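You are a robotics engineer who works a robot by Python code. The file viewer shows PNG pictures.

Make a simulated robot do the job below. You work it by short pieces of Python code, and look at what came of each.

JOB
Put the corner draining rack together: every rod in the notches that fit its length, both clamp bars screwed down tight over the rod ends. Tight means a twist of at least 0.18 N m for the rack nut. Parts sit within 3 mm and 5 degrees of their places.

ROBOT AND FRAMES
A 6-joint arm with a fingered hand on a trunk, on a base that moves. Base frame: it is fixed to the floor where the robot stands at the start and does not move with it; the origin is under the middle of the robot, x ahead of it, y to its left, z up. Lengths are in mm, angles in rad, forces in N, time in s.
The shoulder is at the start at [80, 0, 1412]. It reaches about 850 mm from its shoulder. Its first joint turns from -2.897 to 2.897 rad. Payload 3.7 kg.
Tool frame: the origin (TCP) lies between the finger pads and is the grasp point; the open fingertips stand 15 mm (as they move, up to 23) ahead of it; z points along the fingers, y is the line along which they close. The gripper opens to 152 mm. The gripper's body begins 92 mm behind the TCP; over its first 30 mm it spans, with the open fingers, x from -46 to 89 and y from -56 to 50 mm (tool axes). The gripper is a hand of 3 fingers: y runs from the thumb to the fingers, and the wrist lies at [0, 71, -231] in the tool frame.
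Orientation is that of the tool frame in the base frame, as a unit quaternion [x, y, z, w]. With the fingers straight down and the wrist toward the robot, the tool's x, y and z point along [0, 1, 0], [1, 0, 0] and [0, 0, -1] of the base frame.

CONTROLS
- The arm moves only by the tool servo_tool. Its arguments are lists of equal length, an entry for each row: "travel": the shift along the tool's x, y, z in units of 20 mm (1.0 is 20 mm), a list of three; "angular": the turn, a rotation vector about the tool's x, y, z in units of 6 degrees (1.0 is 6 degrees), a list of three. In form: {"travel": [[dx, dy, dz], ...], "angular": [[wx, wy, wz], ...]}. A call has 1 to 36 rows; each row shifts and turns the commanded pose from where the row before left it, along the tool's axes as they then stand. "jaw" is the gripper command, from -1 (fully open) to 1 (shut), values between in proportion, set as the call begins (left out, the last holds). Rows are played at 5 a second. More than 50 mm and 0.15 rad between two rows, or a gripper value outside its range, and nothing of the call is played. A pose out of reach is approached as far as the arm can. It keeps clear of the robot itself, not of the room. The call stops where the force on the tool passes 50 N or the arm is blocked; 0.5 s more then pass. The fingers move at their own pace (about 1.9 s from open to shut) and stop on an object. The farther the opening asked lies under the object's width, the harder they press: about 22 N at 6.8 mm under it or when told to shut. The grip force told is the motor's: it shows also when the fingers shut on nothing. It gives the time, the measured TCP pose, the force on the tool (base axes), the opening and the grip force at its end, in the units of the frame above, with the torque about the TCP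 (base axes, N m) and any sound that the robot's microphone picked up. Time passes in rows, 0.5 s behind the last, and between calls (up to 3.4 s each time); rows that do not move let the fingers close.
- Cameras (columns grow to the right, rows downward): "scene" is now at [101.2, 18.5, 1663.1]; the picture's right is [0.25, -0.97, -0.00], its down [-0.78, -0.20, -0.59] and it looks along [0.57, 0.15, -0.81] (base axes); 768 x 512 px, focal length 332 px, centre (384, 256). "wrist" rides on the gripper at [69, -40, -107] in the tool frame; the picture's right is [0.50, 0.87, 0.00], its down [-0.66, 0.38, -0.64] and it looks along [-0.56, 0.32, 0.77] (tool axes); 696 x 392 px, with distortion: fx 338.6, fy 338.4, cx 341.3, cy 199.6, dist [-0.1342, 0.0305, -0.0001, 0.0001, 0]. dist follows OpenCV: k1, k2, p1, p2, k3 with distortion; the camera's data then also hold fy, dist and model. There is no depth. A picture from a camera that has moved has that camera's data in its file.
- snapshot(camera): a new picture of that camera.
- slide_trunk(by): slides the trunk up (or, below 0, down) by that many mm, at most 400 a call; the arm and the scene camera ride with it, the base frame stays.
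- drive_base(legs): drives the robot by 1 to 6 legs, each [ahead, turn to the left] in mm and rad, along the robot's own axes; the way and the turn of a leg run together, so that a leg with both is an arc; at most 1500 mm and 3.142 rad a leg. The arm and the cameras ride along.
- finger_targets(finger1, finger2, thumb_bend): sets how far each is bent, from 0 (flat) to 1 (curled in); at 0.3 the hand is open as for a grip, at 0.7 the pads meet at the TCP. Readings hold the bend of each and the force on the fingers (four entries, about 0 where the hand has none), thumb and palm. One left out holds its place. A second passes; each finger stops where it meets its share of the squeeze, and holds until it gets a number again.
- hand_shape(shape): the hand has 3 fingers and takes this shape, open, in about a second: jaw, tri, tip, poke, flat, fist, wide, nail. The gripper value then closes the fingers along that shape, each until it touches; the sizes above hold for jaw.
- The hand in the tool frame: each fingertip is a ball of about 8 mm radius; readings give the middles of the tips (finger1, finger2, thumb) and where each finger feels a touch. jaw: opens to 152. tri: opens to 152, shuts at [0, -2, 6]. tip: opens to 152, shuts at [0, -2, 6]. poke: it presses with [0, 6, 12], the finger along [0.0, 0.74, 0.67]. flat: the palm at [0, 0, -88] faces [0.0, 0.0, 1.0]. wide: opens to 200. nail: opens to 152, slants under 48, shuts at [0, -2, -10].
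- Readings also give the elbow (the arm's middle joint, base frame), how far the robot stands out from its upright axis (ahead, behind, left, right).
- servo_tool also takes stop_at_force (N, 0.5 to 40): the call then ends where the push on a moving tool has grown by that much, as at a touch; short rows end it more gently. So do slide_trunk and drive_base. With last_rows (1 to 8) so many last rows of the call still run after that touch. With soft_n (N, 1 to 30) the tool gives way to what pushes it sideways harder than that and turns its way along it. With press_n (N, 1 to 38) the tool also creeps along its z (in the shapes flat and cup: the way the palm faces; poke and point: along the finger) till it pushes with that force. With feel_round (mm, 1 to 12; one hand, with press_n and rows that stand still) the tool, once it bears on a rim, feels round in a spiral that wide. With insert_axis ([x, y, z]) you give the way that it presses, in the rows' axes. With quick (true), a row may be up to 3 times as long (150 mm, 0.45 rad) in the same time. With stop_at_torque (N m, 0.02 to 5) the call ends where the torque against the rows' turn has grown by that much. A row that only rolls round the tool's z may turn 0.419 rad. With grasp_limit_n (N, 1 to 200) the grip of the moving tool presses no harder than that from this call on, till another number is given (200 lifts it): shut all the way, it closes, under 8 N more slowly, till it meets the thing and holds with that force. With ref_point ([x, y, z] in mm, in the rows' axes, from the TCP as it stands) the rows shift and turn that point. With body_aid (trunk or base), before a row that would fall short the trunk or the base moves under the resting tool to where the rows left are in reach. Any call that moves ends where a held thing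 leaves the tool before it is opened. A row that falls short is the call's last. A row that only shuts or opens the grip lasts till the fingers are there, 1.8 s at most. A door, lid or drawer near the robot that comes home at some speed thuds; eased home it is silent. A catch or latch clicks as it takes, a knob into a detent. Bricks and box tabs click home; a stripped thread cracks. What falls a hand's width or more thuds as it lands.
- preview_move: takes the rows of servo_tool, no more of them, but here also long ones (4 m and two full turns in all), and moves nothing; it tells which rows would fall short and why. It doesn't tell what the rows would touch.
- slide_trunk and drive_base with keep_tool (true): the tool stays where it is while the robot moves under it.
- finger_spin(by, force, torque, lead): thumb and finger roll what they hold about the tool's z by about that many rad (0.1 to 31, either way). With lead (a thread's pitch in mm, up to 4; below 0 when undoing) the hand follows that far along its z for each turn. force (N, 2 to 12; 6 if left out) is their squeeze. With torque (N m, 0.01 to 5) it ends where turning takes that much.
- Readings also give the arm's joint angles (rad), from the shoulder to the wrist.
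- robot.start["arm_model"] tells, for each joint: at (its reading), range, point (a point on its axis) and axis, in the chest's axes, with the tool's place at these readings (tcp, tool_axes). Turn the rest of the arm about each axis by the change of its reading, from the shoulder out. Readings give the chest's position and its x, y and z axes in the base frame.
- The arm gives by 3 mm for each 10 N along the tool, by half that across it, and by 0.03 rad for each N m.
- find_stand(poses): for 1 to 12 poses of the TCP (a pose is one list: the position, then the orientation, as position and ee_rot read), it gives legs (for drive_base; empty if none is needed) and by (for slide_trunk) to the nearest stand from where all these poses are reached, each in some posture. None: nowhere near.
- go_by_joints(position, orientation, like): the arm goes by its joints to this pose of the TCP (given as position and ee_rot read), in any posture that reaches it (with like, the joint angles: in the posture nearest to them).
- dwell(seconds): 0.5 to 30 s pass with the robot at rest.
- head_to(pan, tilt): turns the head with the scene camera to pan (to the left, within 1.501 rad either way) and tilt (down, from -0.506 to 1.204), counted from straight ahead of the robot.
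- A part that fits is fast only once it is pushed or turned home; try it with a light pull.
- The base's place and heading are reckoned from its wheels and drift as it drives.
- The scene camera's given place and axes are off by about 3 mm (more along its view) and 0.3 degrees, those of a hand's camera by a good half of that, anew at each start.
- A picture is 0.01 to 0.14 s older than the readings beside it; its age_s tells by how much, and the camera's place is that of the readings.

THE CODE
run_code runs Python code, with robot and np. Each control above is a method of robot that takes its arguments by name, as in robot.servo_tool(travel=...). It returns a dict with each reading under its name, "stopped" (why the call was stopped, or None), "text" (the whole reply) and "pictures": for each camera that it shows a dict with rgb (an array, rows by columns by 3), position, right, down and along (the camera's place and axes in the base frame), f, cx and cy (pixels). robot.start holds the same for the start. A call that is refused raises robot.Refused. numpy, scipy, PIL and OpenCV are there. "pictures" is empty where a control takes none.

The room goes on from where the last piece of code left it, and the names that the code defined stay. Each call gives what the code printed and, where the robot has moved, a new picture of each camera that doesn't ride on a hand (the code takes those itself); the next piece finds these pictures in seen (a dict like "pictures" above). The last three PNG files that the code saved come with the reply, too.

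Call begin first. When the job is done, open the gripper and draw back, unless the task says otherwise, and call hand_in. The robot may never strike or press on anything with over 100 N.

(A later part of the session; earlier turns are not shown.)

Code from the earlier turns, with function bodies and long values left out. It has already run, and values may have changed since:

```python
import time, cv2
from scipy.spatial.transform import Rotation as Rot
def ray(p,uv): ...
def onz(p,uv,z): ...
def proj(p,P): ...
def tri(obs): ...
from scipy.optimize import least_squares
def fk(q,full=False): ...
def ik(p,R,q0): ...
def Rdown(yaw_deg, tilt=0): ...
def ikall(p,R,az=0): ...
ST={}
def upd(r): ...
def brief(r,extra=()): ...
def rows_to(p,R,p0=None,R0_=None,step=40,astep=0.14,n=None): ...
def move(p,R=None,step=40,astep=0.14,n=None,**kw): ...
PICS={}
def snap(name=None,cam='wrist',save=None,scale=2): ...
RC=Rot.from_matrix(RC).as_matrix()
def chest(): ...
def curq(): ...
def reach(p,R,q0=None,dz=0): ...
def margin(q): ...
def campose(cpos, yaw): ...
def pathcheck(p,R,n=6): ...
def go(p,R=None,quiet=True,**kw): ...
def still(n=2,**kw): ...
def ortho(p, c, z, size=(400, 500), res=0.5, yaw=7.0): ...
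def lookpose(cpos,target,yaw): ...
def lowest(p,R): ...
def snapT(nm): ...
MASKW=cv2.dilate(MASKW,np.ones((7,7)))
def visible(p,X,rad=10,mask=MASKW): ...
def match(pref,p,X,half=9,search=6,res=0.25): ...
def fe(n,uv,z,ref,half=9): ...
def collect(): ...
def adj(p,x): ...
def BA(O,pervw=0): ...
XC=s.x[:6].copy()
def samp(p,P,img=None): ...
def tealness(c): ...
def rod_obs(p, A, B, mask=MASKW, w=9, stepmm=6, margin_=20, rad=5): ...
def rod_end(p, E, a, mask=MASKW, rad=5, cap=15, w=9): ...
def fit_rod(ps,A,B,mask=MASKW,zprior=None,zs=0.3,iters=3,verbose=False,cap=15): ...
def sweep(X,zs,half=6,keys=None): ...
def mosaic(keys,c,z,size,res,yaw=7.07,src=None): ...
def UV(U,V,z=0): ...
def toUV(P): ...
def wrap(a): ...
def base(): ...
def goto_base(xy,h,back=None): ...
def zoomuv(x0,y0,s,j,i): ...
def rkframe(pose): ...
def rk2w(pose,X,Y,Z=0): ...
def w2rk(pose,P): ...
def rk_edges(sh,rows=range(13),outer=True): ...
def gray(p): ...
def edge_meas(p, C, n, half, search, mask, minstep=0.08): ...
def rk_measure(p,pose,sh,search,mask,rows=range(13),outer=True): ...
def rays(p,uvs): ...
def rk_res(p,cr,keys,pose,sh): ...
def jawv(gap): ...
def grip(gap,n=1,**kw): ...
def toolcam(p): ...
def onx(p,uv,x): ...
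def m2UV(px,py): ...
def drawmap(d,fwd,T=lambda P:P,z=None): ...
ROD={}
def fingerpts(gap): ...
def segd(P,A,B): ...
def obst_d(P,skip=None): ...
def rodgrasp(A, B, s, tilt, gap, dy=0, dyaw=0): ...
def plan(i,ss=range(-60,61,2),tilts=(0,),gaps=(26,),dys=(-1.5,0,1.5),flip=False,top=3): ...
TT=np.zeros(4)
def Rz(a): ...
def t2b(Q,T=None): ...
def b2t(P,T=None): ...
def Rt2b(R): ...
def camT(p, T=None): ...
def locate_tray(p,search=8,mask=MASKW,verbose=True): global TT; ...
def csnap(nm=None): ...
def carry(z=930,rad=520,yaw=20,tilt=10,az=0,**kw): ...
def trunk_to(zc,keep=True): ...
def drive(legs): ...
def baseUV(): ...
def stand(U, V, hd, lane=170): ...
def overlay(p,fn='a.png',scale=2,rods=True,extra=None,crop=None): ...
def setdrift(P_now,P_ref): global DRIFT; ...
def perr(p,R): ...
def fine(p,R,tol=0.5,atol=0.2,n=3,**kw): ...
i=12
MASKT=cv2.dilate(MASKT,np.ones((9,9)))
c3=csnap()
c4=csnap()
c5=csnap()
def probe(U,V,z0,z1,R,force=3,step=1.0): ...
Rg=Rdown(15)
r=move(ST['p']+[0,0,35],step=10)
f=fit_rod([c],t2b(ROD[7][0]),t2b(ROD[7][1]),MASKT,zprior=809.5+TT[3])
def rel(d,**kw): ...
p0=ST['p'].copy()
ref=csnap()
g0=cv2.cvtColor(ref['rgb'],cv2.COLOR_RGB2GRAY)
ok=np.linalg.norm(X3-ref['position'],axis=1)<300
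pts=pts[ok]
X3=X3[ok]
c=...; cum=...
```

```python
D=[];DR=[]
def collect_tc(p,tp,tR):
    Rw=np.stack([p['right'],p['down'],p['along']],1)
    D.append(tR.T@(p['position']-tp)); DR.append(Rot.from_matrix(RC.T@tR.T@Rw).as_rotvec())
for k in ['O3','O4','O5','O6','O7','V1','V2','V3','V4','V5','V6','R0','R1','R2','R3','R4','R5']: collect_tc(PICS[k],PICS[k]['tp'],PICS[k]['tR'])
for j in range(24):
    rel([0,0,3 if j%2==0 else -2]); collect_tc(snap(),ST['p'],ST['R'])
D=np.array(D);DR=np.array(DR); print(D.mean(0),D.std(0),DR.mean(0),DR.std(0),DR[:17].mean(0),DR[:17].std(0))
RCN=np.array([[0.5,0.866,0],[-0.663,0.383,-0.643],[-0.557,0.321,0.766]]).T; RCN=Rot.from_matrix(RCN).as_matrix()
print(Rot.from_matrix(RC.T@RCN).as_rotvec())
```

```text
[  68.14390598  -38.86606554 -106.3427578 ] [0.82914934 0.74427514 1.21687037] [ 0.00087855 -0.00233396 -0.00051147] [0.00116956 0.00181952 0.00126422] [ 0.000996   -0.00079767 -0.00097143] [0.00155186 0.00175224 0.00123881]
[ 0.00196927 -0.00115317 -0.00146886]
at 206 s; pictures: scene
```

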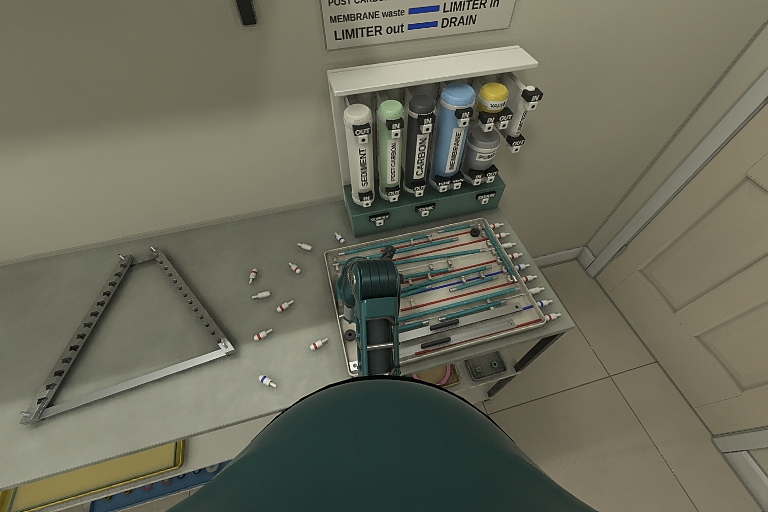

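```python
TCT=np.array([69.1,-39.7,-107.2]); RCT=RC@Rot.from_rotvec([0.001,-0.001,-0.0012]).as_matrix()
TCR=np.array([68.14,-38.87,-106.34]); RCR=RC@Rot.from_rotvec([0.001,-0.001,-0.001]).as_matrix()
ST['vp']=0.4;ST['vr']=4e-6;ST['lastp']=None;ST['lastq']=None;ST['lastc']=None;ST['lasta']=None
def kpos(z,var):
    e=z-ST['p']
    if e@e>16*(var+ST['vp']): ST['vp']+=e@e
    k=ST['vp']/(ST['vp']+var); ST['p']=ST['p']+k*e; ST['vp']*=1-k
def krot(Rm,var):
    e=Rot.from_matrix(Rm@ST['R'].T).as_rotvec()
    if e@e>16*(var+ST['vr']): ST['vr']+=e@e
    k=ST['vr']/(ST['vr']+var); ST['R']=Rot.from_rotvec(k*e).as_matrix()@ST['R']; ST['vr']*=1-k
def upd(r,rows=None,reset=False):
    if r.get('position') is None: return r
    old=ST['r']; ST['r']=r
    if r['stopped'] or 'out of reach' in r['text'] or 'stopped in' in r['text']: reset=True
    if np.abs(np.array(old['robot x, y, heading'])-r['robot x, y, heading']).max()>1.5: reset=True
    if rows is not None and not reset:
        p0=ST['p'].copy();Ra=ST['R'].copy()
        for t,a in zip(*rows):
            ST['p']=ST['p']+ST['R']@np.array(t)*20; ST['R']=ST['R']@Rot.from_rotvec(np.radians(np.array(a)*6.)).as_matrix()
        d=np.linalg.norm(ST['p']-p0); an=np.linalg.norm(Rot.from_matrix(Ra.T@ST['R']).as_rotvec())
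        mv=d>0.05 or an>1e-4
        ST['vp']+=(0.08 if mv else 0.01)+(0.006*d)**2+(2*an)**2; ST['vr']+=(5e-7 if mv else 1e-7)+(0.01*an)**2+(3e-5*d)**2
    elif reset: ST['vp']=100;ST['vr']=1e-2
    else: ST['vp']+=0.05;ST['vr']+=2e-7
    if reset or r['position']!=ST['lastp']: kpos(np.array(r['position'],float),0.4)
    if reset or r['ee_rot']!=ST['lastq']: krot(Rot.from_quat(r['ee_rot']).as_matrix(),2.5e-6)
    ST['lastp']=r['position'];ST['lastq']=r['ee_rot']
    return r
def servo(tr,an,**kw):
    r=robot.servo_tool(travel=tr,angular=an,**kw)
    return upd(r,(tr,an),reset=any(k in kw for k in('press_n','soft_n','feel_round')))
def move(p,R=None,step=40,astep=0.14,n=None,hold=0,**kw):
    R=ST['R'] if R is None else R
    tr,an=rows_to(p,R,step=step,astep=astep,n=n)
    tr+=[[0,0,0]]*hold; an+=[[0,0,0]]*hold
    for i in range(0,len(tr),36):
        r=servo(tr[i:i+36],an[i:i+36],**kw)
        if r['stopped'] or 'stopped in' in r['text']: break
    return r
def still(n=2,**kw): return servo([[0,0,0]]*n,[[0,0,0]]*n,**kw)
def rel(d,step=40,**kw): return move(ST['p']+np.array(d,float),step=step,**kw)
def drive(legs):
    r=upd(robot.drive_base(legs=[[float(a),float(b)] for a,b in legs]),reset=True)
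    if r['stopped']: print('!! drive',r['stopped'])
    return r
def mkcam(p,tp,tR):
    q=dict(p); q['position']=tp+tR@TCT; q['right'],q['down'],q['along']=(tR@RCT).T; q['tp']=tp.copy(); q['tR']=tR.copy(); return q
def csnap(nm=None,wait=1):
    if wait: still(wait)
    p=snap(); Rw=Rot.from_matrix(np.stack([p['right'],p['down'],p['along']],1)).as_matrix()
    if ST['lasta'] is None or np.any(p['along']!=ST['lasta']): krot(Rw@RCR.T,2.5e-6)
    if ST['lastc'] is None or np.any(p['position']!=ST['lastc']): kpos(p['position']-ST['R']@TCR,0.6)
    ST['lasta']=p['along'].copy();ST['lastc']=p['position'].copy()
    q=mkcam(p,ST['p'],ST['R']); q['tips']=np.array(ST['r']['fingertips'])
    if nm: PICS[nm]=q
    return q
def survey(U,V,z=1070,search=6,ids=None,fn='a.png'):
    if ST['r']['shape']!='wide':
        if ST['p'][2]<880: rel([0,0,890-ST['p'][2]])
        upd(robot.hand_shape(shape='wide'))
    p,R=campose(t2b([U,V,z]),7); go(p,R); c=csnap(wait=2); locate_tray(c,search)
    if search>8: locate_tray(c,4)
    setdrift(t2b([520,100,800]),UV(520,100,800))
    if fn: overlay(c,fn)
    return c
c=survey(700,-40)
```

```text
tray 23 / 23 [-1.82909e+01  4.70000e-02 -8.00000e-04 -4.62300e-01] res px 0.12
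at 211 s; pictures: scene, a.png
```

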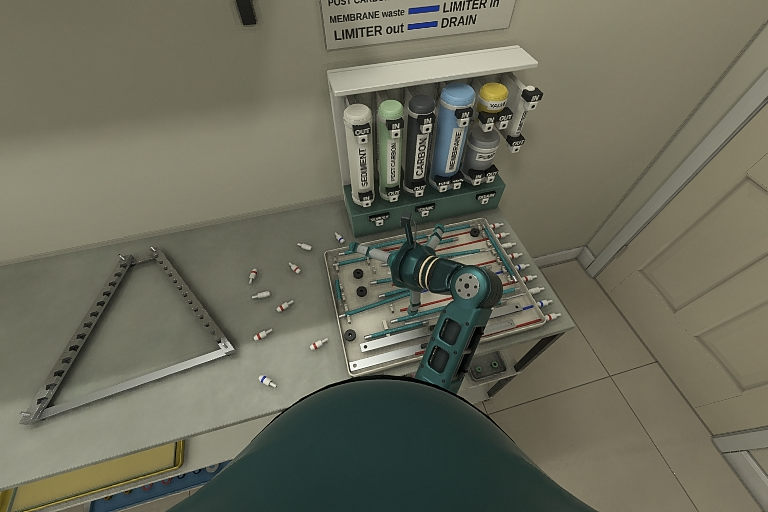

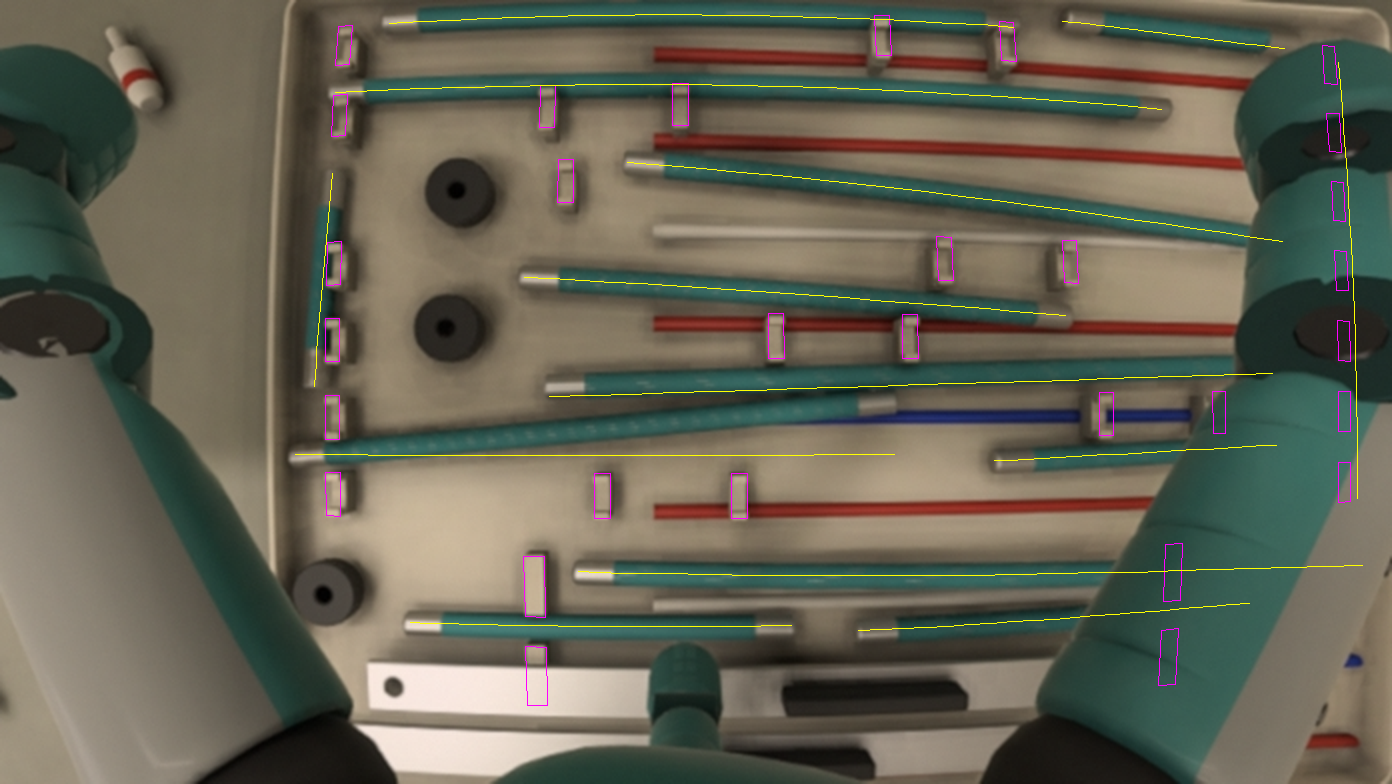

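```python
LEN={i:87.5+21.8*i for i in range(13)}
def refit(c,i,px=None,mask=MASKW,z=809.5):
    if px is not None:
        A,B=[onz(c,np.array(u)/2,z+TT[3]) for u in px]; a=(B-A)/np.linalg.norm(B-A); B=A+a*LEN[i]
    else: A,B=t2b(ROD[i][0]),t2b(ROD[i][1])
    cs=c if isinstance(c,list) else [c]
    f=fit_rod(cs,A,B,mask,zprior=None if z is None else z+TT[3])
    if f is None: print('rod',i,'not found'); return None
    A,B=f['A'],f['B']; a=(B-A)/np.linalg.norm(B-A)
    if f['na'] and not f['nb']: B=A+a*LEN[i]
    elif f['nb'] and not f['na']: A=B-a*LEN[i]
    new=[b2t(A),b2t(B)]; print('rod',i,new[0].round(1),new[1].round(1),'moved',(new[0]-ROD[i][0]).round(1),(new[1]-ROD[i][1]).round(1),'L',round(f['L'],1),f['n'],f['na'],f['nb'],round(f['w'],1))
    ROD[i]=new; return f
refit(c,7,[(290,458),(897,404)]); refit(c,10,[(546,387),(1200,366)]); refit(c,12)
def probe(U,V,z0,z1,R,force=2,step=1.0):
    p=t2b([U,V,z0]); go([p[0],p[1],max(ST['p'][2],855)],R); go(p,R); still(1)
    r=move([p[0],p[1],z1],R,step=step,stop_at_force=force); print('stop' if 'stopped in' in r['text'] else 'no stop',r['position'],r['force'])
    r=still(4); print(b2t(ST['p']).round(1),r.get('mean force'),r['finger forces'],r['fingertips'],r.get('touch'))
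    for k in range(4):
        r=rel([0,0,-1],hold=3); print(b2t(ST['p']).round(1),r['position'][2],r.get('mean force'),r['finger forces'],r['fingertips'],r.get('touch'))
        if r.get('mean force') and r['mean force'][2]>7: break
    rel([0,0,35],step=10)
upd(robot.hand_shape(shape='tip')); grip(14)
probe(651,62,828,810,Rdown(7+12))
probe(663,-115,828,810,Rdown(7))
```

```text
rod 7 [677.7 117.3 809.5] [ 699.4 -122.   809.5] moved [-0.5 -0.   0. ] [21.5  1.   0. ] L 240.3 30 1 1 9.5
rod 10 [705.   12.3 809.5] [ 713.7 -293.1  809.5] moved [3.9 0.3 0. ] [3.8 0.5 0. ] L 304.6 39 1 0 9.3
rod 12 [827.9 104.  809.5] [ 822.8 -245.5  809.5] moved [-0.1  0.4  0. ] [-0.2 -0.7  0. ] L 349.6 48 1 1 9.1
stop [620.4, 141.9, 819.3] [0.4, -0.3, 0.8]
[651.2  62.1 819.8] [-0.09, -0.12, 0.78] [0.2, 0.0, 0.0, 0.1, 0.1, 0.1] [[12.9, 7.7, 6.3], [-12.9, 7.8, 5.8], [0.0, -14.9, 6.2]] None
[651.3  62.1 819.1] 819.2 [0.1, -0.25, 2.64] [1.1, 0.7, 0.1, 0.0, 0.7, 0.0] [[12.9, 7.7, 6.3], [-12.9, 7.8, 5.8], [0.0, -14.9, 6.2]] [[12.0, 6.4, 16.3], [-10.5, 8.8, 16.4], [3.0, -15.8, 15.7]]
[651.3  62.7 819. ] 820.0 [-0.42, 0.04, 4.92] [0.4, 0.2, 0.0, 0.1, 3.9, 0.0] [[12.9, 7.7, 6.3], [-12.9, 7.8, 5.8], [0.0, -14.9, 6.2]] [[10.9, 7.1, 16.4], None, [1.6, -15.9, 16.1]]
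[651.4  62.8 818.8] 819.6 [-0.06, 0.74, 6.31] [2.0, 2.2, 0.1, 0.0, 2.3, 0.0] [[13.8, 7.0, 6.1], [-13.2, 6.7, 5.6], [0.0, -14.9, 6.2]] [[11.0, 7.1, 15.3], [-9.4, 9.4, 15.4], [1.5, -16.7, 15.8]]
[651.5  63.  818.7] 819.8 [0.56, 0.25, 8.71] [4.4, 2.4, 0.0, 0.0, 2.5, 0.0] [[13.8, 7.0, 6.1], [-13.2, 6.7, 5.6], [0.0, -14.9, 6.2]] [[10.8, 8.5, 15.0], [-10.4, 8.3, 16.1], [1.3, -16.5, 16.2]]
stop [653.4, -33.3, 820.0] [0.3, 0.4, 1.9]
[ 662.4 -115.8  820.4] [0.0, 0.62, 1.94] [0.1, 0.1, 0.0, 0.1, 0.5, 0.1] [[13.0, 6.9, 6.0], [-13.0, 8.9, 6.1], [0.2, -16.1, 6.2]] [None, None, [-0.4, -17.0, 16.3]]
[ 662.3 -115.6  819.7] 819.7 [0.29, 0.66, 2.2] [0.0, 1.4, 0.0, 0.0, 0.5, 0.0] [[13.0, 6.9, 6.0], [-13.0, 7.5, 6.1], [-0.2, -15.0, 5.9]] [None, [-10.8, 6.5, 15.5], [-1.1, -17.6, 15.9]]
[ 662.5 -115.7  819. ] 819.1 [-0.05, 0.17, 4.09] [0.1, 2.7, 0.0, 0.0, 2.1, 0.0] [[13.0, 6.9, 6.0], [-12.4, 8.6, 6.2], [-0.2, -15.0, 5.9]] [None, [-10.7, 6.7, 15.3], [0.1, -17.2, 15.5]]
[ 662.7 -115.7  818.6] 819.1 [-0.07, 0.87, 6.36] [0.1, 4.3, 0.0, 0.1, 1.9, 0.0] [[13.0, 6.9, 6.0], [-12.4, 8.6, 6.2], [-0.2, -15.0, 5.9]] [None, [-11.9, 6.5, 14.6], [-0.8, -15.3, 14.6]]
[ 662.9 -115.7  818.3] 819.1 [-0.86, 1.74, 8.18] [0.0, 5.1, 0.1, 0.0, 3.3, 0.0] [[13.0, 6.9, 6.0], [-12.4, 8.6, 6.2], [-0.2, -15.0, 5.9]] [None, [-10.5, 8.0, 15.0], [-0.2, -16.7, 15.0]]
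at 239 s; pictures: scene
```

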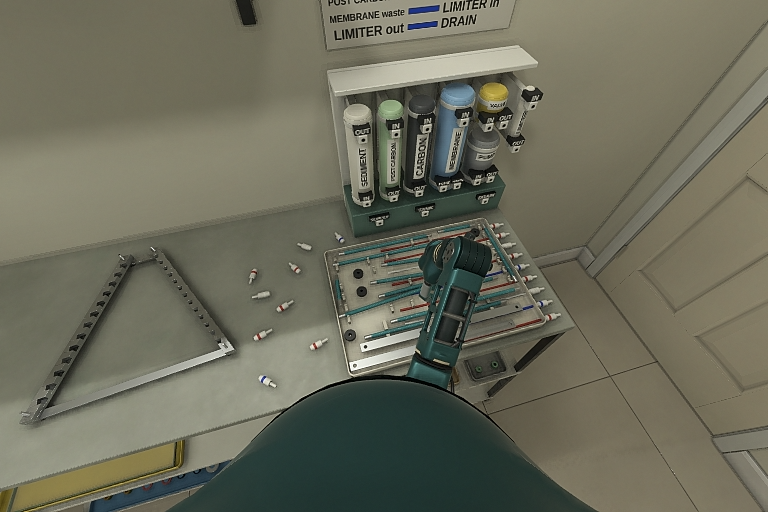

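```python
def tcam(p):
    q=dict(p); q['position']=TCT.copy(); q['right'],q['down'],q['along']=RCT.T; return q
def flipcam(p):
    # tool frame turned so that z points up: (x,-y,-z)
    q=tcam(p); F=np.array([1,-1,-1.])
    for k in('position','right','down','along'): q[k]=q[k]*F
    return q
MASKC=cv2.dilate(MASKT,np.ones((15,15))); MASKC[120:200,280:400]=1
for cc,z in ((c3,12.3),(c4,13),(c5,17.5)):
    f=fit_rod([flipcam(cc)],[-180,5,-z],[168,5,-z],MASKC,zprior=-z,zs=0.1); print(f['A'].round(1),f['B'].round(1),f['n'],round(f['w'],2),cc['tips'].tolist())
upd(robot.hand_shape(shape='nail')); grip(20); still(2)
Rn=Rdown(7)
go(t2b([785,-205,850]),Rn) if False else None
for i in (9,12,2,6): print(i,ROD[i])
```

```text
[-180.     8.6  -12.3] [168.    6.4 -12.3] 16 9.37 [[19.5, 10.6, 7.0], [-18.5, 11.1, 6.3], [0.5, -20.6, 5.8]]
[-180.     7.3  -13. ] [168.    4.6 -13. ] 17 9.28 [[6.2, 4.2, 6.3], [-6.7, 2.9, 6.0], [-0.3, -13.4, 5.9]]
[-180.     8.   -17.5] [168.    5.5 -17.5] 17 9.37 [[5.4, 4.5, 7.8], [-5.8, 3.5, 6.5], [0.1, -10.6, 4.2]]
9 [array([793.66138781, -18.56056293, 809.5       ]), array([ 767.35178772, -300.92554618,  809.5       ])]
12 [array([827.85419032, 103.99491074, 809.50004212]), array([ 822.78210827, -245.52636655,  809.50007652])]
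2 [array([ 674.81954311, -164.26902651,  809.5       ]), array([ 679.19971158, -295.32165426,  809.5       ])]
6 [array([748.14339767,  22.19051341, 809.5       ]), array([ 733.19543231, -195.70239396,  809.5       ])]
at 243 s; pictures: scene
```

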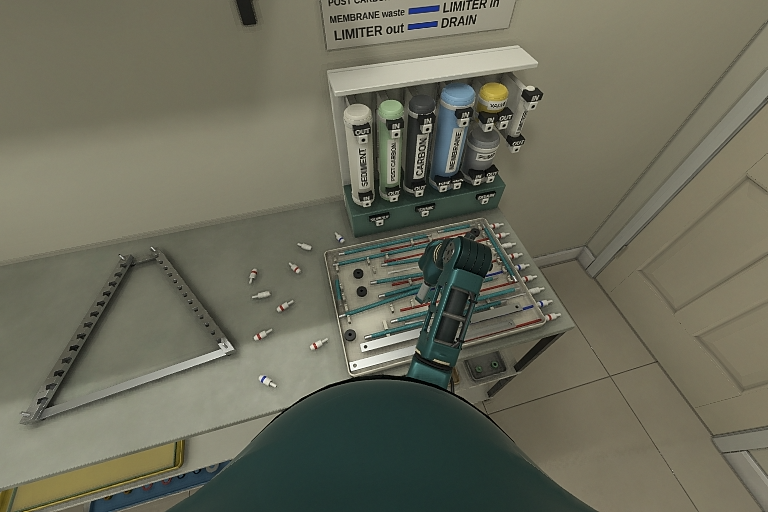

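```python
# the open table left of the tray is free between the fittings: use the rack-free strip near the front
c=csnap(); overlay(c)
print(ST['r']['fingertips'], b2t(ST['p']))
def fingerpts_n(gap):
    r=(gap+16)/2; out=[]
    for dx,dy in ((0.866,0.5),(-0.866,0.5),(0,-1)):
        for rr,z in ((r,-10),(r+5.4,-11.3),(r+10.8,-12.6),(r+16,-13.9),(r+21.5,-15.1),(r+27,-22),(r+33,-29)):
            out.append((dx*rr,dy*rr,z))
    return np.array(out)
best=[]
for U in range(640,850,4):
    for V in range(-300,100,4):
        for yw in (0,20,-15):
            R=Rdown(yw); P=np.array([U,V,803.0])+fingerpts_n(14)@R.T; best.append((round(obst_d(P).min()-9,1),U,V,yw))
best.sort(reverse=True); print(best[:10])
```

```text
[[15.7, 8.4, -11.0], [-15.1, 9.1, -9.1], [-0.3, -18.5, -9.9]] [ 661.87949155 -115.20131441  851.97354164]
[(np.float64(1.9), 808, -260, -15), (np.float64(1.8), 808, -264, -15), (np.float64(1.7), 808, -268, -15), (np.float64(1.3), 804, -272, 0), (np.float64(1.1), 808, -264, 0), (np.float64(1.0), 808, -268, 0), (np.float64(1.0), 804, -268, 0), (np.float64(0.9), 808, -260, 0), (np.float64(0.9), 808, -272, 0), (np.float64(0.8), 808, -256, -15)]
at 244 s; pictures: scene, a.png
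```

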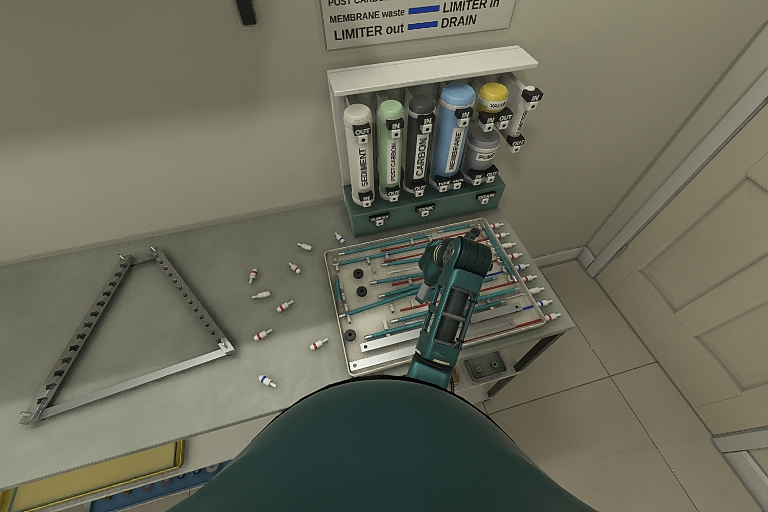

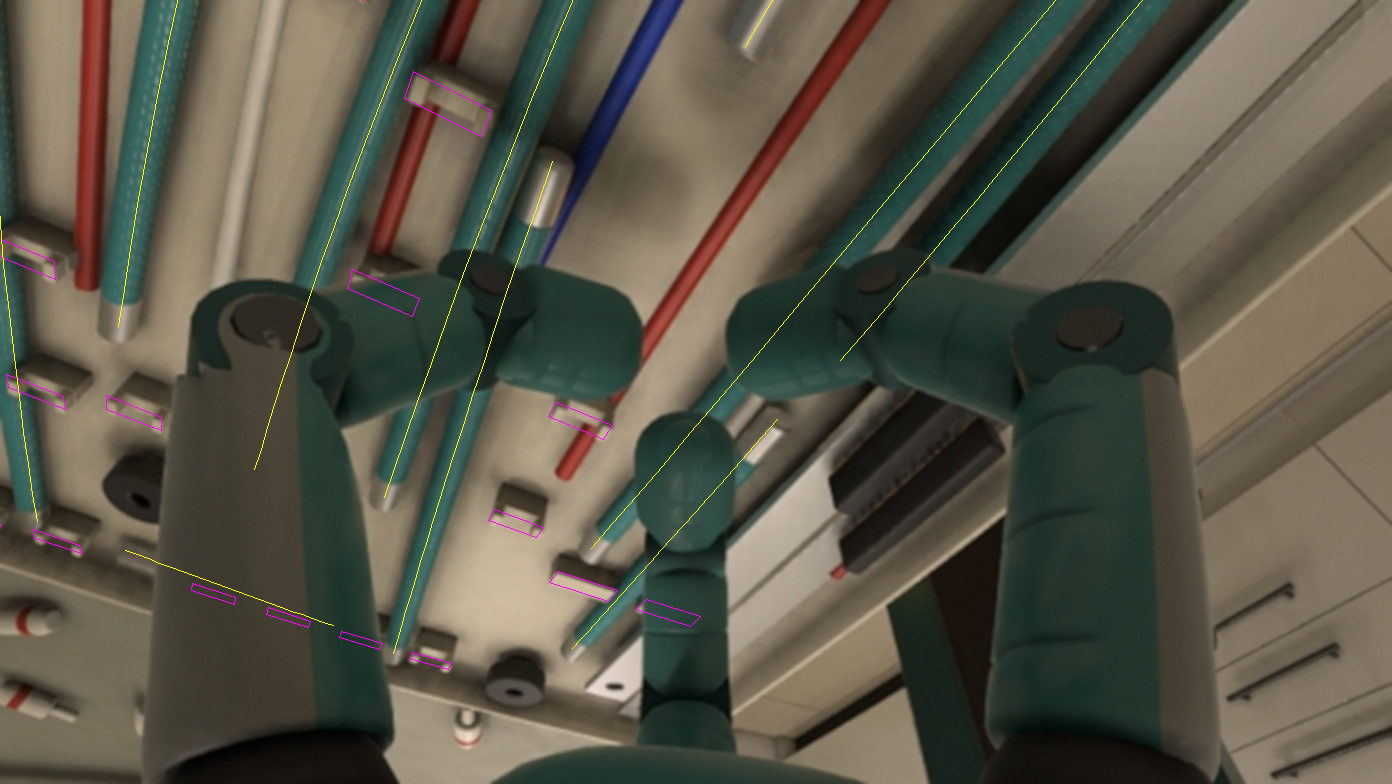

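```python
ZT=819.8   # TCP height with the tips on the tray floor (table frame)
def rod_in_tool(c,i,zt,mask=MASKC):
    # the rod as seen from the tool, tool height over the rod's axis = zt
    A,B=[(t2b(P)-c['tp'])@c['tR']*[1,-1,-1] for P in ROD[i]]
    return A,B
def approach(i,s,gap=26,dy=0,tilt=0,flip=False,h=16,dyaw=0,fn='a.png'):
    if ST['r']['shape']!='tip':
        upd(robot.hand_shape(shape='tip'))
    grip(gap)
    def target():
        A,B=[t2b(P) for P in (ROD[i][::-1] if flip else ROD[i])]
        return rodgrasp(A,B,s,tilt,gap,dy,dyaw)
    pg,Rg=target()
    if np.linalg.norm((ST['p']-pg)[:2])>15:
        zc=max(870,min(ST['p'][2],900))
        if ST['p'][2]<zc: rel([0,0,zc-ST['p'][2]])
        go([pg[0],pg[1],zc],Rg)
    go(pg+[0,0,h+4],Rg); c=csnap(wait=2)
    try: locate_tray(c,4,MASKT)
    except Exception as e: print('no tray fix',e)
    refit(c,i,mask=MASKT,z=809.5 if abs(ROD[i][0][2]-ROD[i][1][2])<2 else None)
    pg,Rg=target(); move(pg+[0,0,h],Rg,hold=2)
    if fn: overlay(c,fn)
    return pg,Rg
def fstate(r=None):
    r=r or ST['r']; print('z',b2t(ST['p'])[2].round(1),'F',r.get('mean force') or r['force'],'T',r['ft_torque'],'gap',r['finger_gap'],'ff',r['finger_force'],r['finger forces'],r['fingertips'],r.get('touch'),r['stopped'] or '',[l for l in r['text'].split('\n') if any(w in l for w in('sound','stopped','left the','reach'))])
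pg,Rg=approach(12,6,26,0.0)
r=move(pg+[0,0,3],Rg,step=4,stop_at_force=3); fstate()
r=still(5,press_n=3); fstate()
r=still(10,press_n=3,jaw=1,grasp_limit_n=6); fstate()
c=csnap(); overlay(c,'b.png',rods=False)
```

```text
tray 3 / 3 [-1.74138e+01  7.93700e-01 -1.36000e-02 -1.40600e-01] res px 0.15
rod 12 [825.3 103.3 809.5] [ 824.2 -245.8  809.5] moved [-2.6 -0.7  0. ] [ 1.4 -0.3  0. ] L 348.9 26 1 0 9.3
z 822.3 F [0.3, -1.2, 0.0] T [0.01, 0.03, 0.01] gap 25.8 ff 0.0 [0.1, 0.0, 0.0, 0.1, 0.0, 0.0] [[18.3, 11.3, 6.0], [-18.2, 10.4, 6.6], [-0.2, -21.2, 5.1]] None  []
z 819.8 F [0.39, -0.12, 1.88] T [-0.05, 0.04, 0.01] gap 25.8 ff 0.1 [1.9, 1.1, 0.1, 0.0, 0.0, 0.1] [[18.3, 11.3, 6.0], [-18.2, 10.4, 6.6], [-0.2, -21.2, 5.1]] [[16.7, 9.7, 16.0], [-16.2, 10.1, 15.8], None]  []
z 819.8 F [0.18, 0.04, 3.32] T [0.01, -0.05, 0.01] gap 7.8 ff 5.4 [0.0, 0.0, 0.1, 0.0, 6.1, 0.0] [[5.5, 3.7, 5.3], [-6.7, 3.7, 6.6], [-0.8, -17.7, 6.1]] [None, None, [-0.3, -10.6, 8.1]]  []
at 257 s; pictures: scene, a.png, b.png
```

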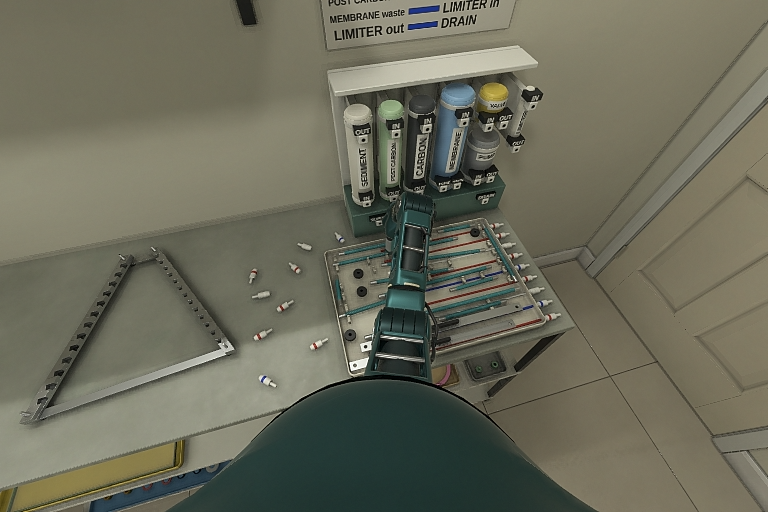

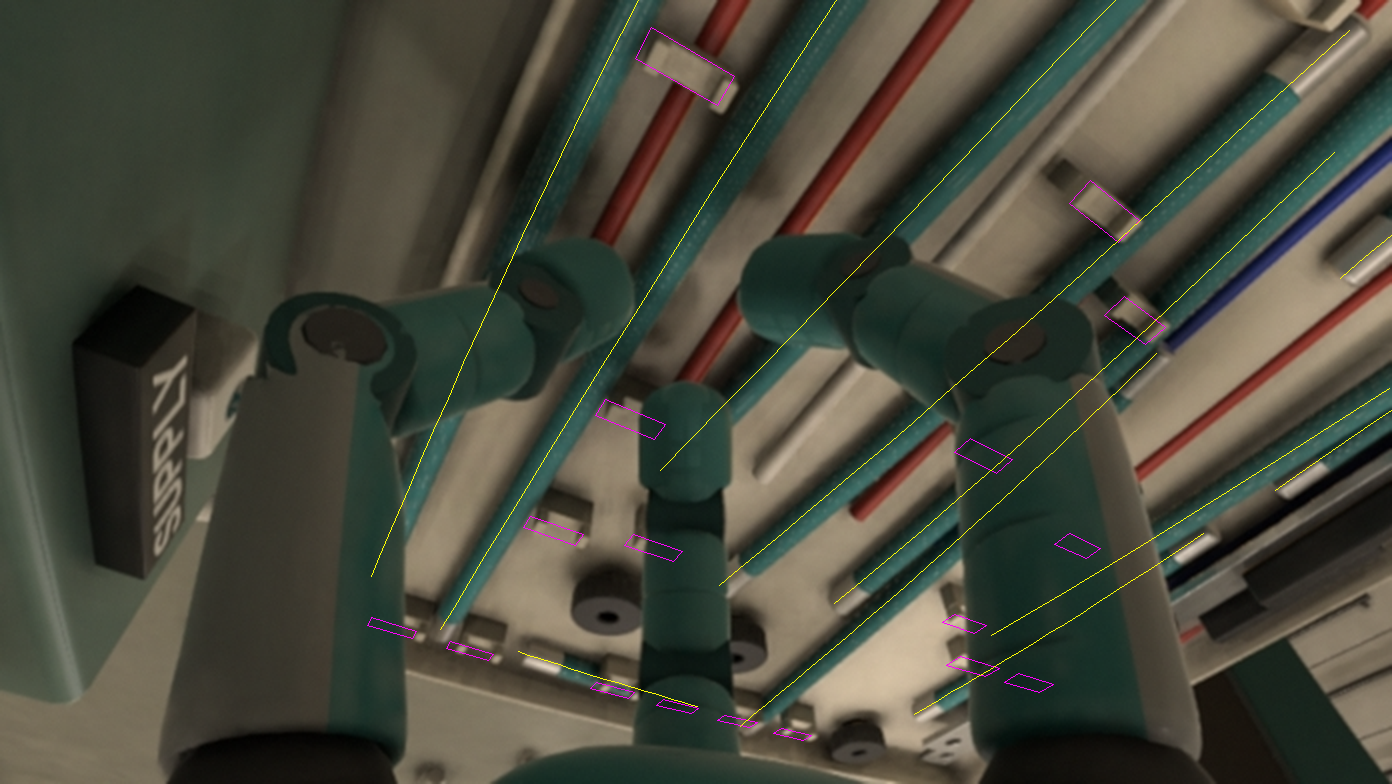

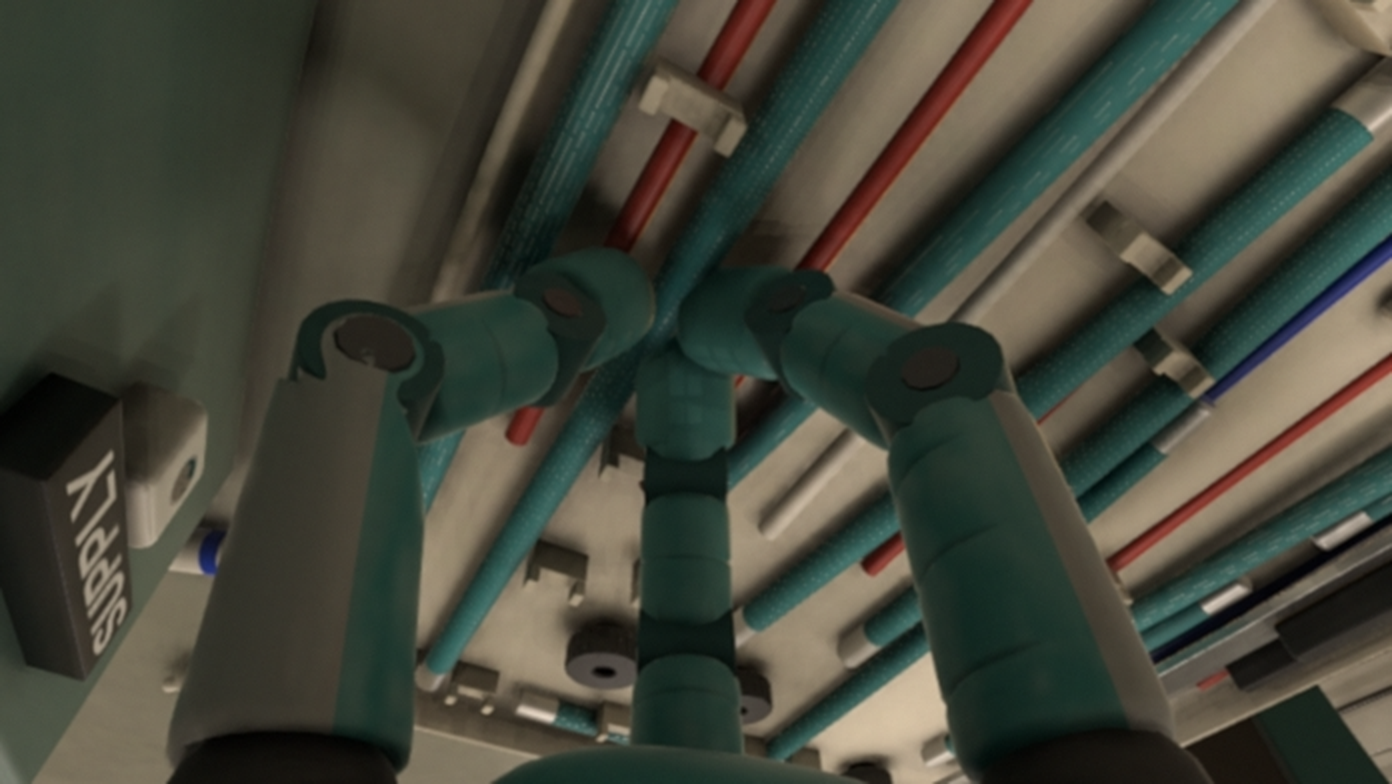

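```python
c0=c
r=rel([0,0,7],step=3.5,hold=3); fstate()
c=csnap(); overlay(c,'b.png',rods=False)
for cc in (c0,c):
    f=fit_rod([flipcam(cc)],[-180,5,-10],[168,5,-10],MASKC,zprior=-10,zs=0.1); print(f['A'].round(1),f['B'].round(1),f['n'],round(f['w'],2),cc['tips'].tolist())
```

```text
z 826.7 F [-0.18, 0.34, 0.25] T [0.03, -0.03, 0.03] gap 0.0 ff 0.1 [0.0, 0.1, 0.0, 0.2, 1.7, 0.0] [[7.5, 3.9, 6.6], [-7.2, 3.5, 7.0], [0.2, -11.0, 5.6]] [None, None, [-0.1, -8.2, 11.8]] stopped in row 5: the held thing left the tool; the commanded pose is now the measured one ['stopped in row 5: the held thing left the tool; the commanded pose is now the measured one']
[-180.     4.6  -10. ] [168.    7.9 -10. ] 17 9.22 [[5.5, 3.7, 5.3], [-6.7, 3.7, 6.6], [-0.8, -17.7, 6.1]]
[-180.     6.1  -10. ] [168.    8.6 -10. ] 17 8.8 [[5.5, 2.8, 6.8], [-5.9, 3.5, 7.6], [0.1, -9.4, 6.1]]
at 259 s; pictures: scene, b.png
```

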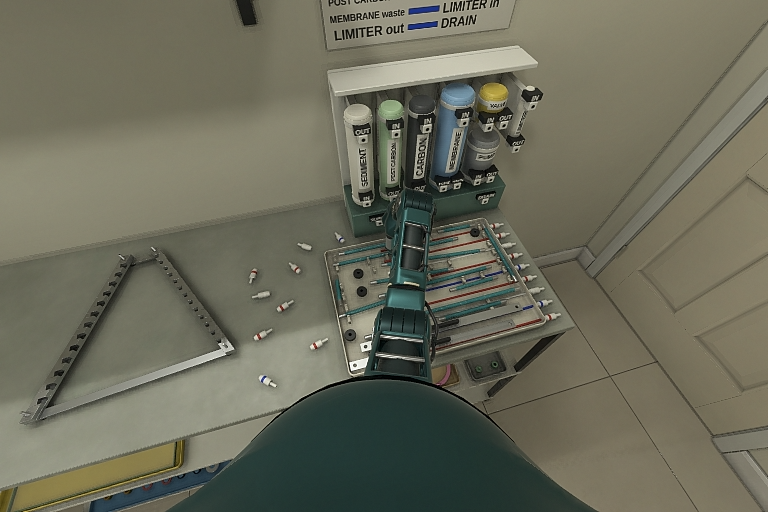

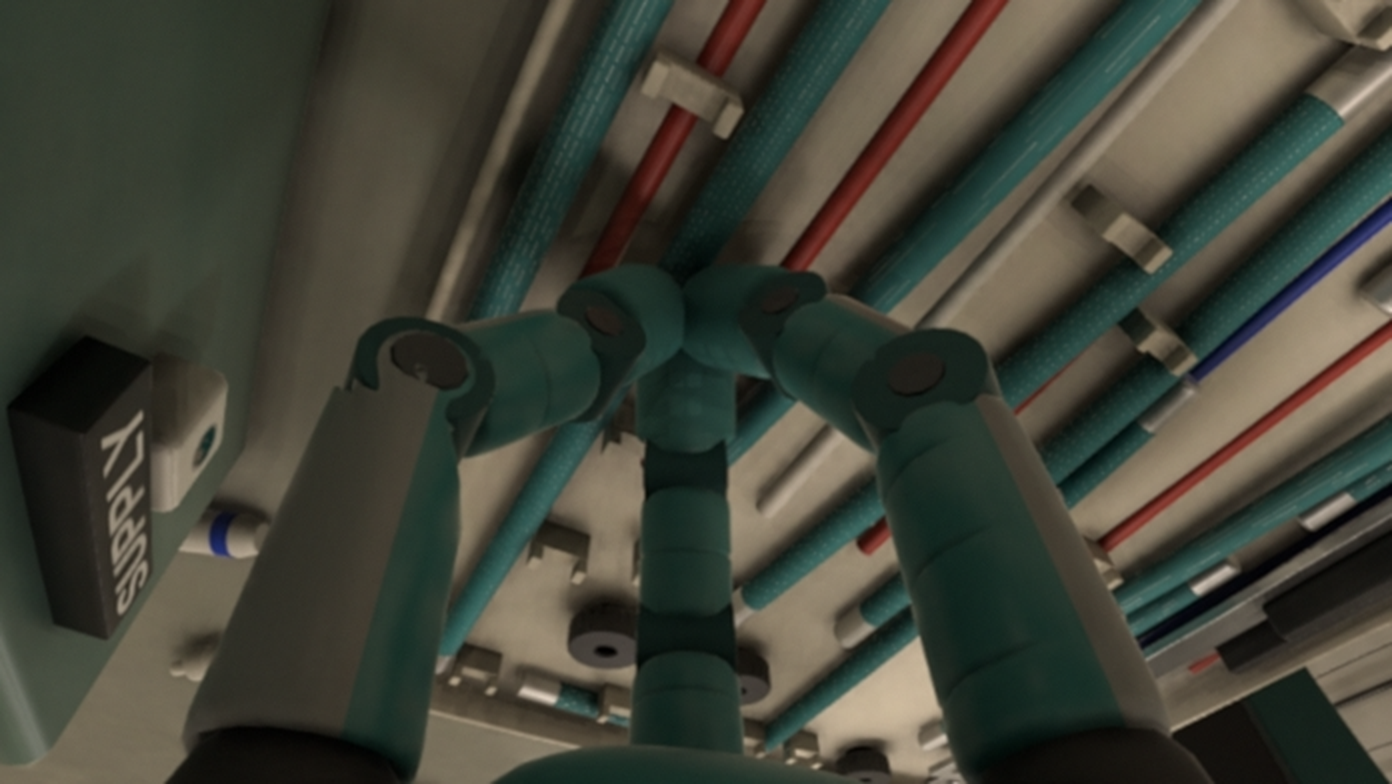

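```python
rel([0,0,18],step=9)
_lt=locate_tray
def locate_close(c,mask=MASKT):
    # close views fix only the shift, not the turn
    global TT
    T0_=TT.copy()
    try: n=_lt(c,4,mask,verbose=False)
    except Exception as e: n=0
    if n>=3:
        X=b2t(c['tp'],T0_); X[2]=810; Pn=t2b(X); TT=np.r_[T0_[:3],0.5*(TT[3]+T0_[3])]; d=Pn-t2b(X); TT[:2]+=0.6*d[:2]
    else: TT=T0_
    print('close fix',n,(TT-T0_).round(2))
TT=np.array([-18.29,0.05,-0.0008,-0.46])
def approach(i,s,gap=26,dy=0,tilt=0,flip=False,h=16,dyaw=0,fn='a.png'):
    if ST['r']['shape']!='tip':
        upd(robot.hand_shape(shape='tip'))
    grip(gap)
    def target():
        A,B=[t2b(P) for P in (ROD[i][::-1] if flip else ROD[i])]
        return rodgrasp(A,B,s,tilt,gap,dy,dyaw)
    pg,Rg=target()
    if np.linalg.norm((ST['p']-pg)[:2])>15:
        zc=max(870,min(ST['p'][2],900))
        if ST['p'][2]<zc: rel([0,0,zc-ST['p'][2]])
        go([pg[0],pg[1],zc],Rg)
    go(pg+[0,0,h+4],Rg); c=csnap(wait=2)
    locate_close(c)
    refit(c,i,mask=MASKT,z=809.5 if abs(ROD[i][0][2]-ROD[i][1][2])<2 else None)
    pg,Rg=target(); move(pg+[0,0,h],Rg,hold=2)
    if fn: overlay(c,fn)
    return pg,Rg
pg,Rg=approach(12,6,27,-4.5,fn=None)
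r=move(pg+[0,0,3],Rg,step=4,stop_at_force=3); fstate()
r=still(5,press_n=3); fstate()
c0=csnap()
r=still(10,press_n=3,jaw=1,grasp_limit_n=6); fstate()
c=csnap(); overlay(c,'b.png',rods=False)
for cc in (c0,c):
    f=fit_rod([flipcam(cc)],[-180,2,-10],[168,2,-10],MASKC,zprior=-10,zs=0.1); print(f['A'].round(1),f['B'].round(1),f['n'],round(f['w'],2),cc['tips'].tolist())
```

```text
close fix 3 [ 1.31 -0.75  0.    0.28]
rod 12 [828.2 102.9 809.5] [ 824.8 -246.2  809.5] moved [ 2.9 -0.4 -0. ] [ 0.7 -0.4 -0. ] L 348.7 24 1 0 9.3
z 822.5 F [0.0, 0.0, -0.1] T [0.0, -0.04, 0.0] gap 25.1 ff 0.1 [0.0, 0.1, 0.1, 0.0, 0.3, 0.0] [[18.5, 10.3, 6.5], [-18.4, 11.6, 7.4], [0.1, -21.9, 5.6]] None  []
z 821.0 F [-0.39, -0.26, 2.14] T [0.02, -0.02, -0.01] gap 26.3 ff 0.1 [0.5, 0.5, 0.0, 0.0, 0.9, 0.0] [[18.5, 10.3, 6.5], [-19.2, 11.8, 5.5], [0.1, -21.9, 5.6]] [[17.6, 8.1, 14.9], [-18.2, 8.7, 13.9], [-0.1, -23.5, 16.1]]  []
z 822.2 F [-2.45, -0.68, 3.91] T [-0.02, 0.02, -0.02] gap 7.0 ff 4.9 [6.5, 6.6, 0.0, 0.0, 5.3, 0.0] [[7.6, 3.7, 6.2], [-7.5, 3.8, 5.9], [0.4, -15.2, 6.4]] [[4.9, -0.2, 7.6], [-4.5, 0.1, 9.0], [-0.4, -9.5, 9.6]]  []
[-180.     0.5  -10. ] [168.    1.3 -10. ] 20 9.1 [[18.5, 10.3, 6.5], [-19.2, 11.8, 5.5], [0.1, -21.9, 5.6]]
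[-180.     3.7  -10. ] [168.    6.8 -10. ] 18 9.03 [[7.6, 3.7, 6.2], [-7.5, 3.8, 5.9], [0.4, -15.2, 6.4]]
at 268 s; pictures: scene, b.png
```

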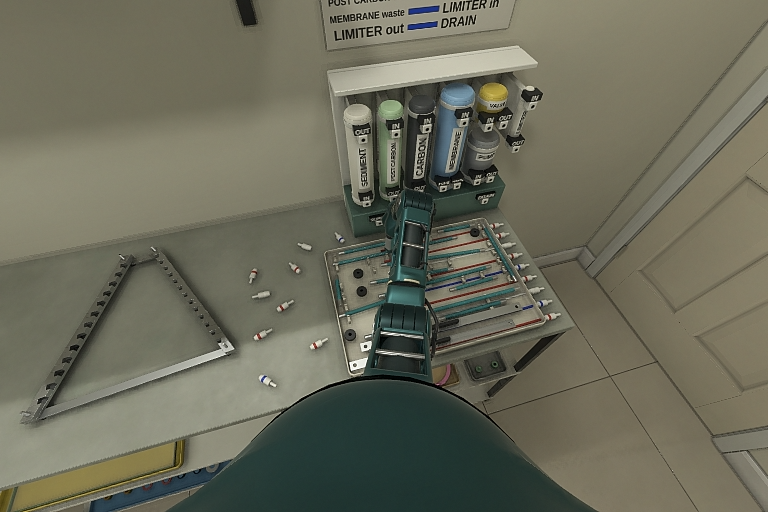

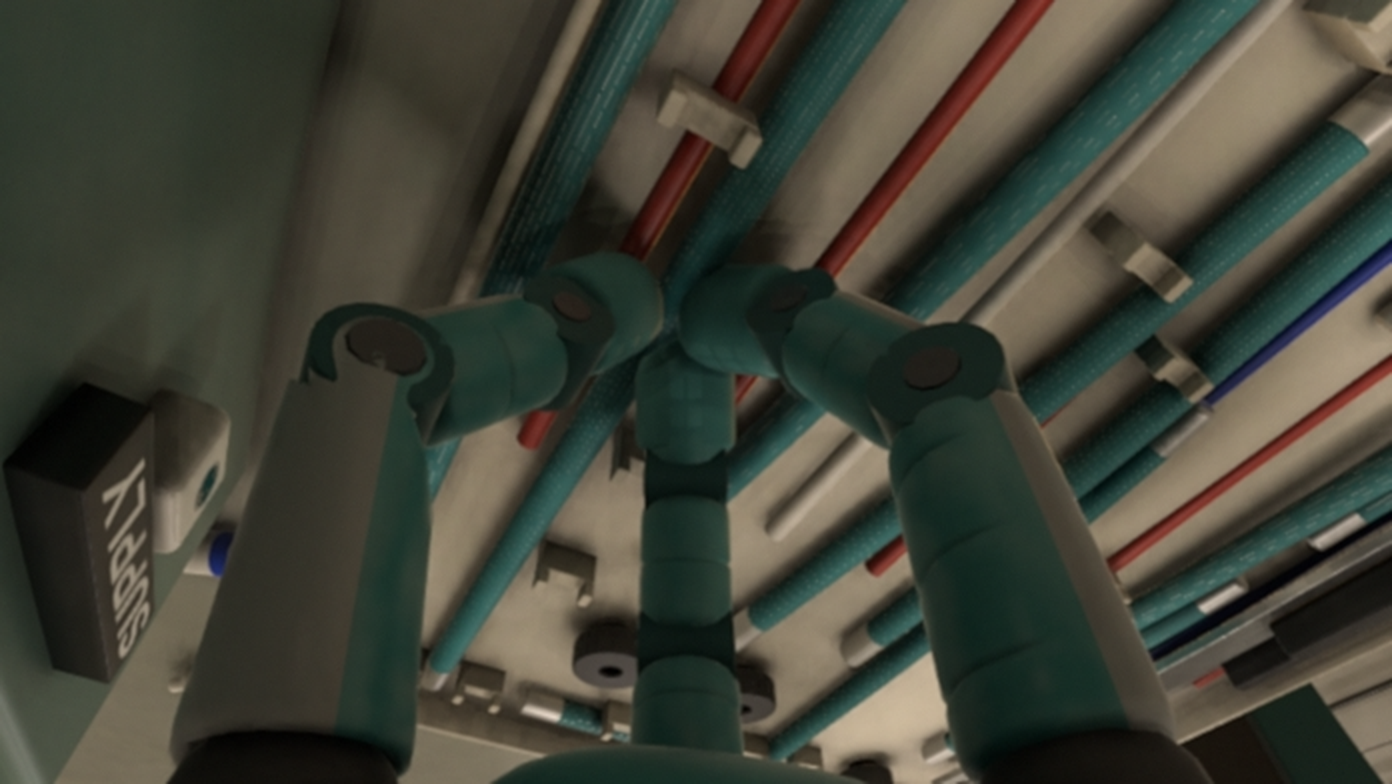

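```python
r=rel([-1,0,6],step=3,hold=3); fstate()
c=csnap(); overlay(c,'b.png',rods=False)
f=fit_rod([flipcam(c)],[-180,4,-10],[168,4,-10],MASKC,zprior=-10,zs=0.1); print(f['A'].round(1),f['B'].round(1),f['n'],round(f['w'],2),c['tips'].tolist())
```

```text
z 824.4 F [-2.58, -0.12, -1.11] T [-0.01, 0.0, 0.02] gap 6.3 ff 5.0 [6.4, 5.7, 0.0, 0.1, 4.1, 0.1] [[5.8, 4.1, 6.2], [-7.5, 3.8, 5.9], [0.0, -13.7, 6.0]] [[4.7, 0.4, 12.0], [-5.4, 0.8, 11.6], [-0.3, -9.5, 9.7]]  []
[-180.    5.  -10.] [168.    7.6 -10. ] 16 9.1 [[5.8, 4.1, 6.2], [-7.5, 3.8, 5.9], [0.0, -13.7, 6.0]]
at 270 s; pictures: scene, b.png
```

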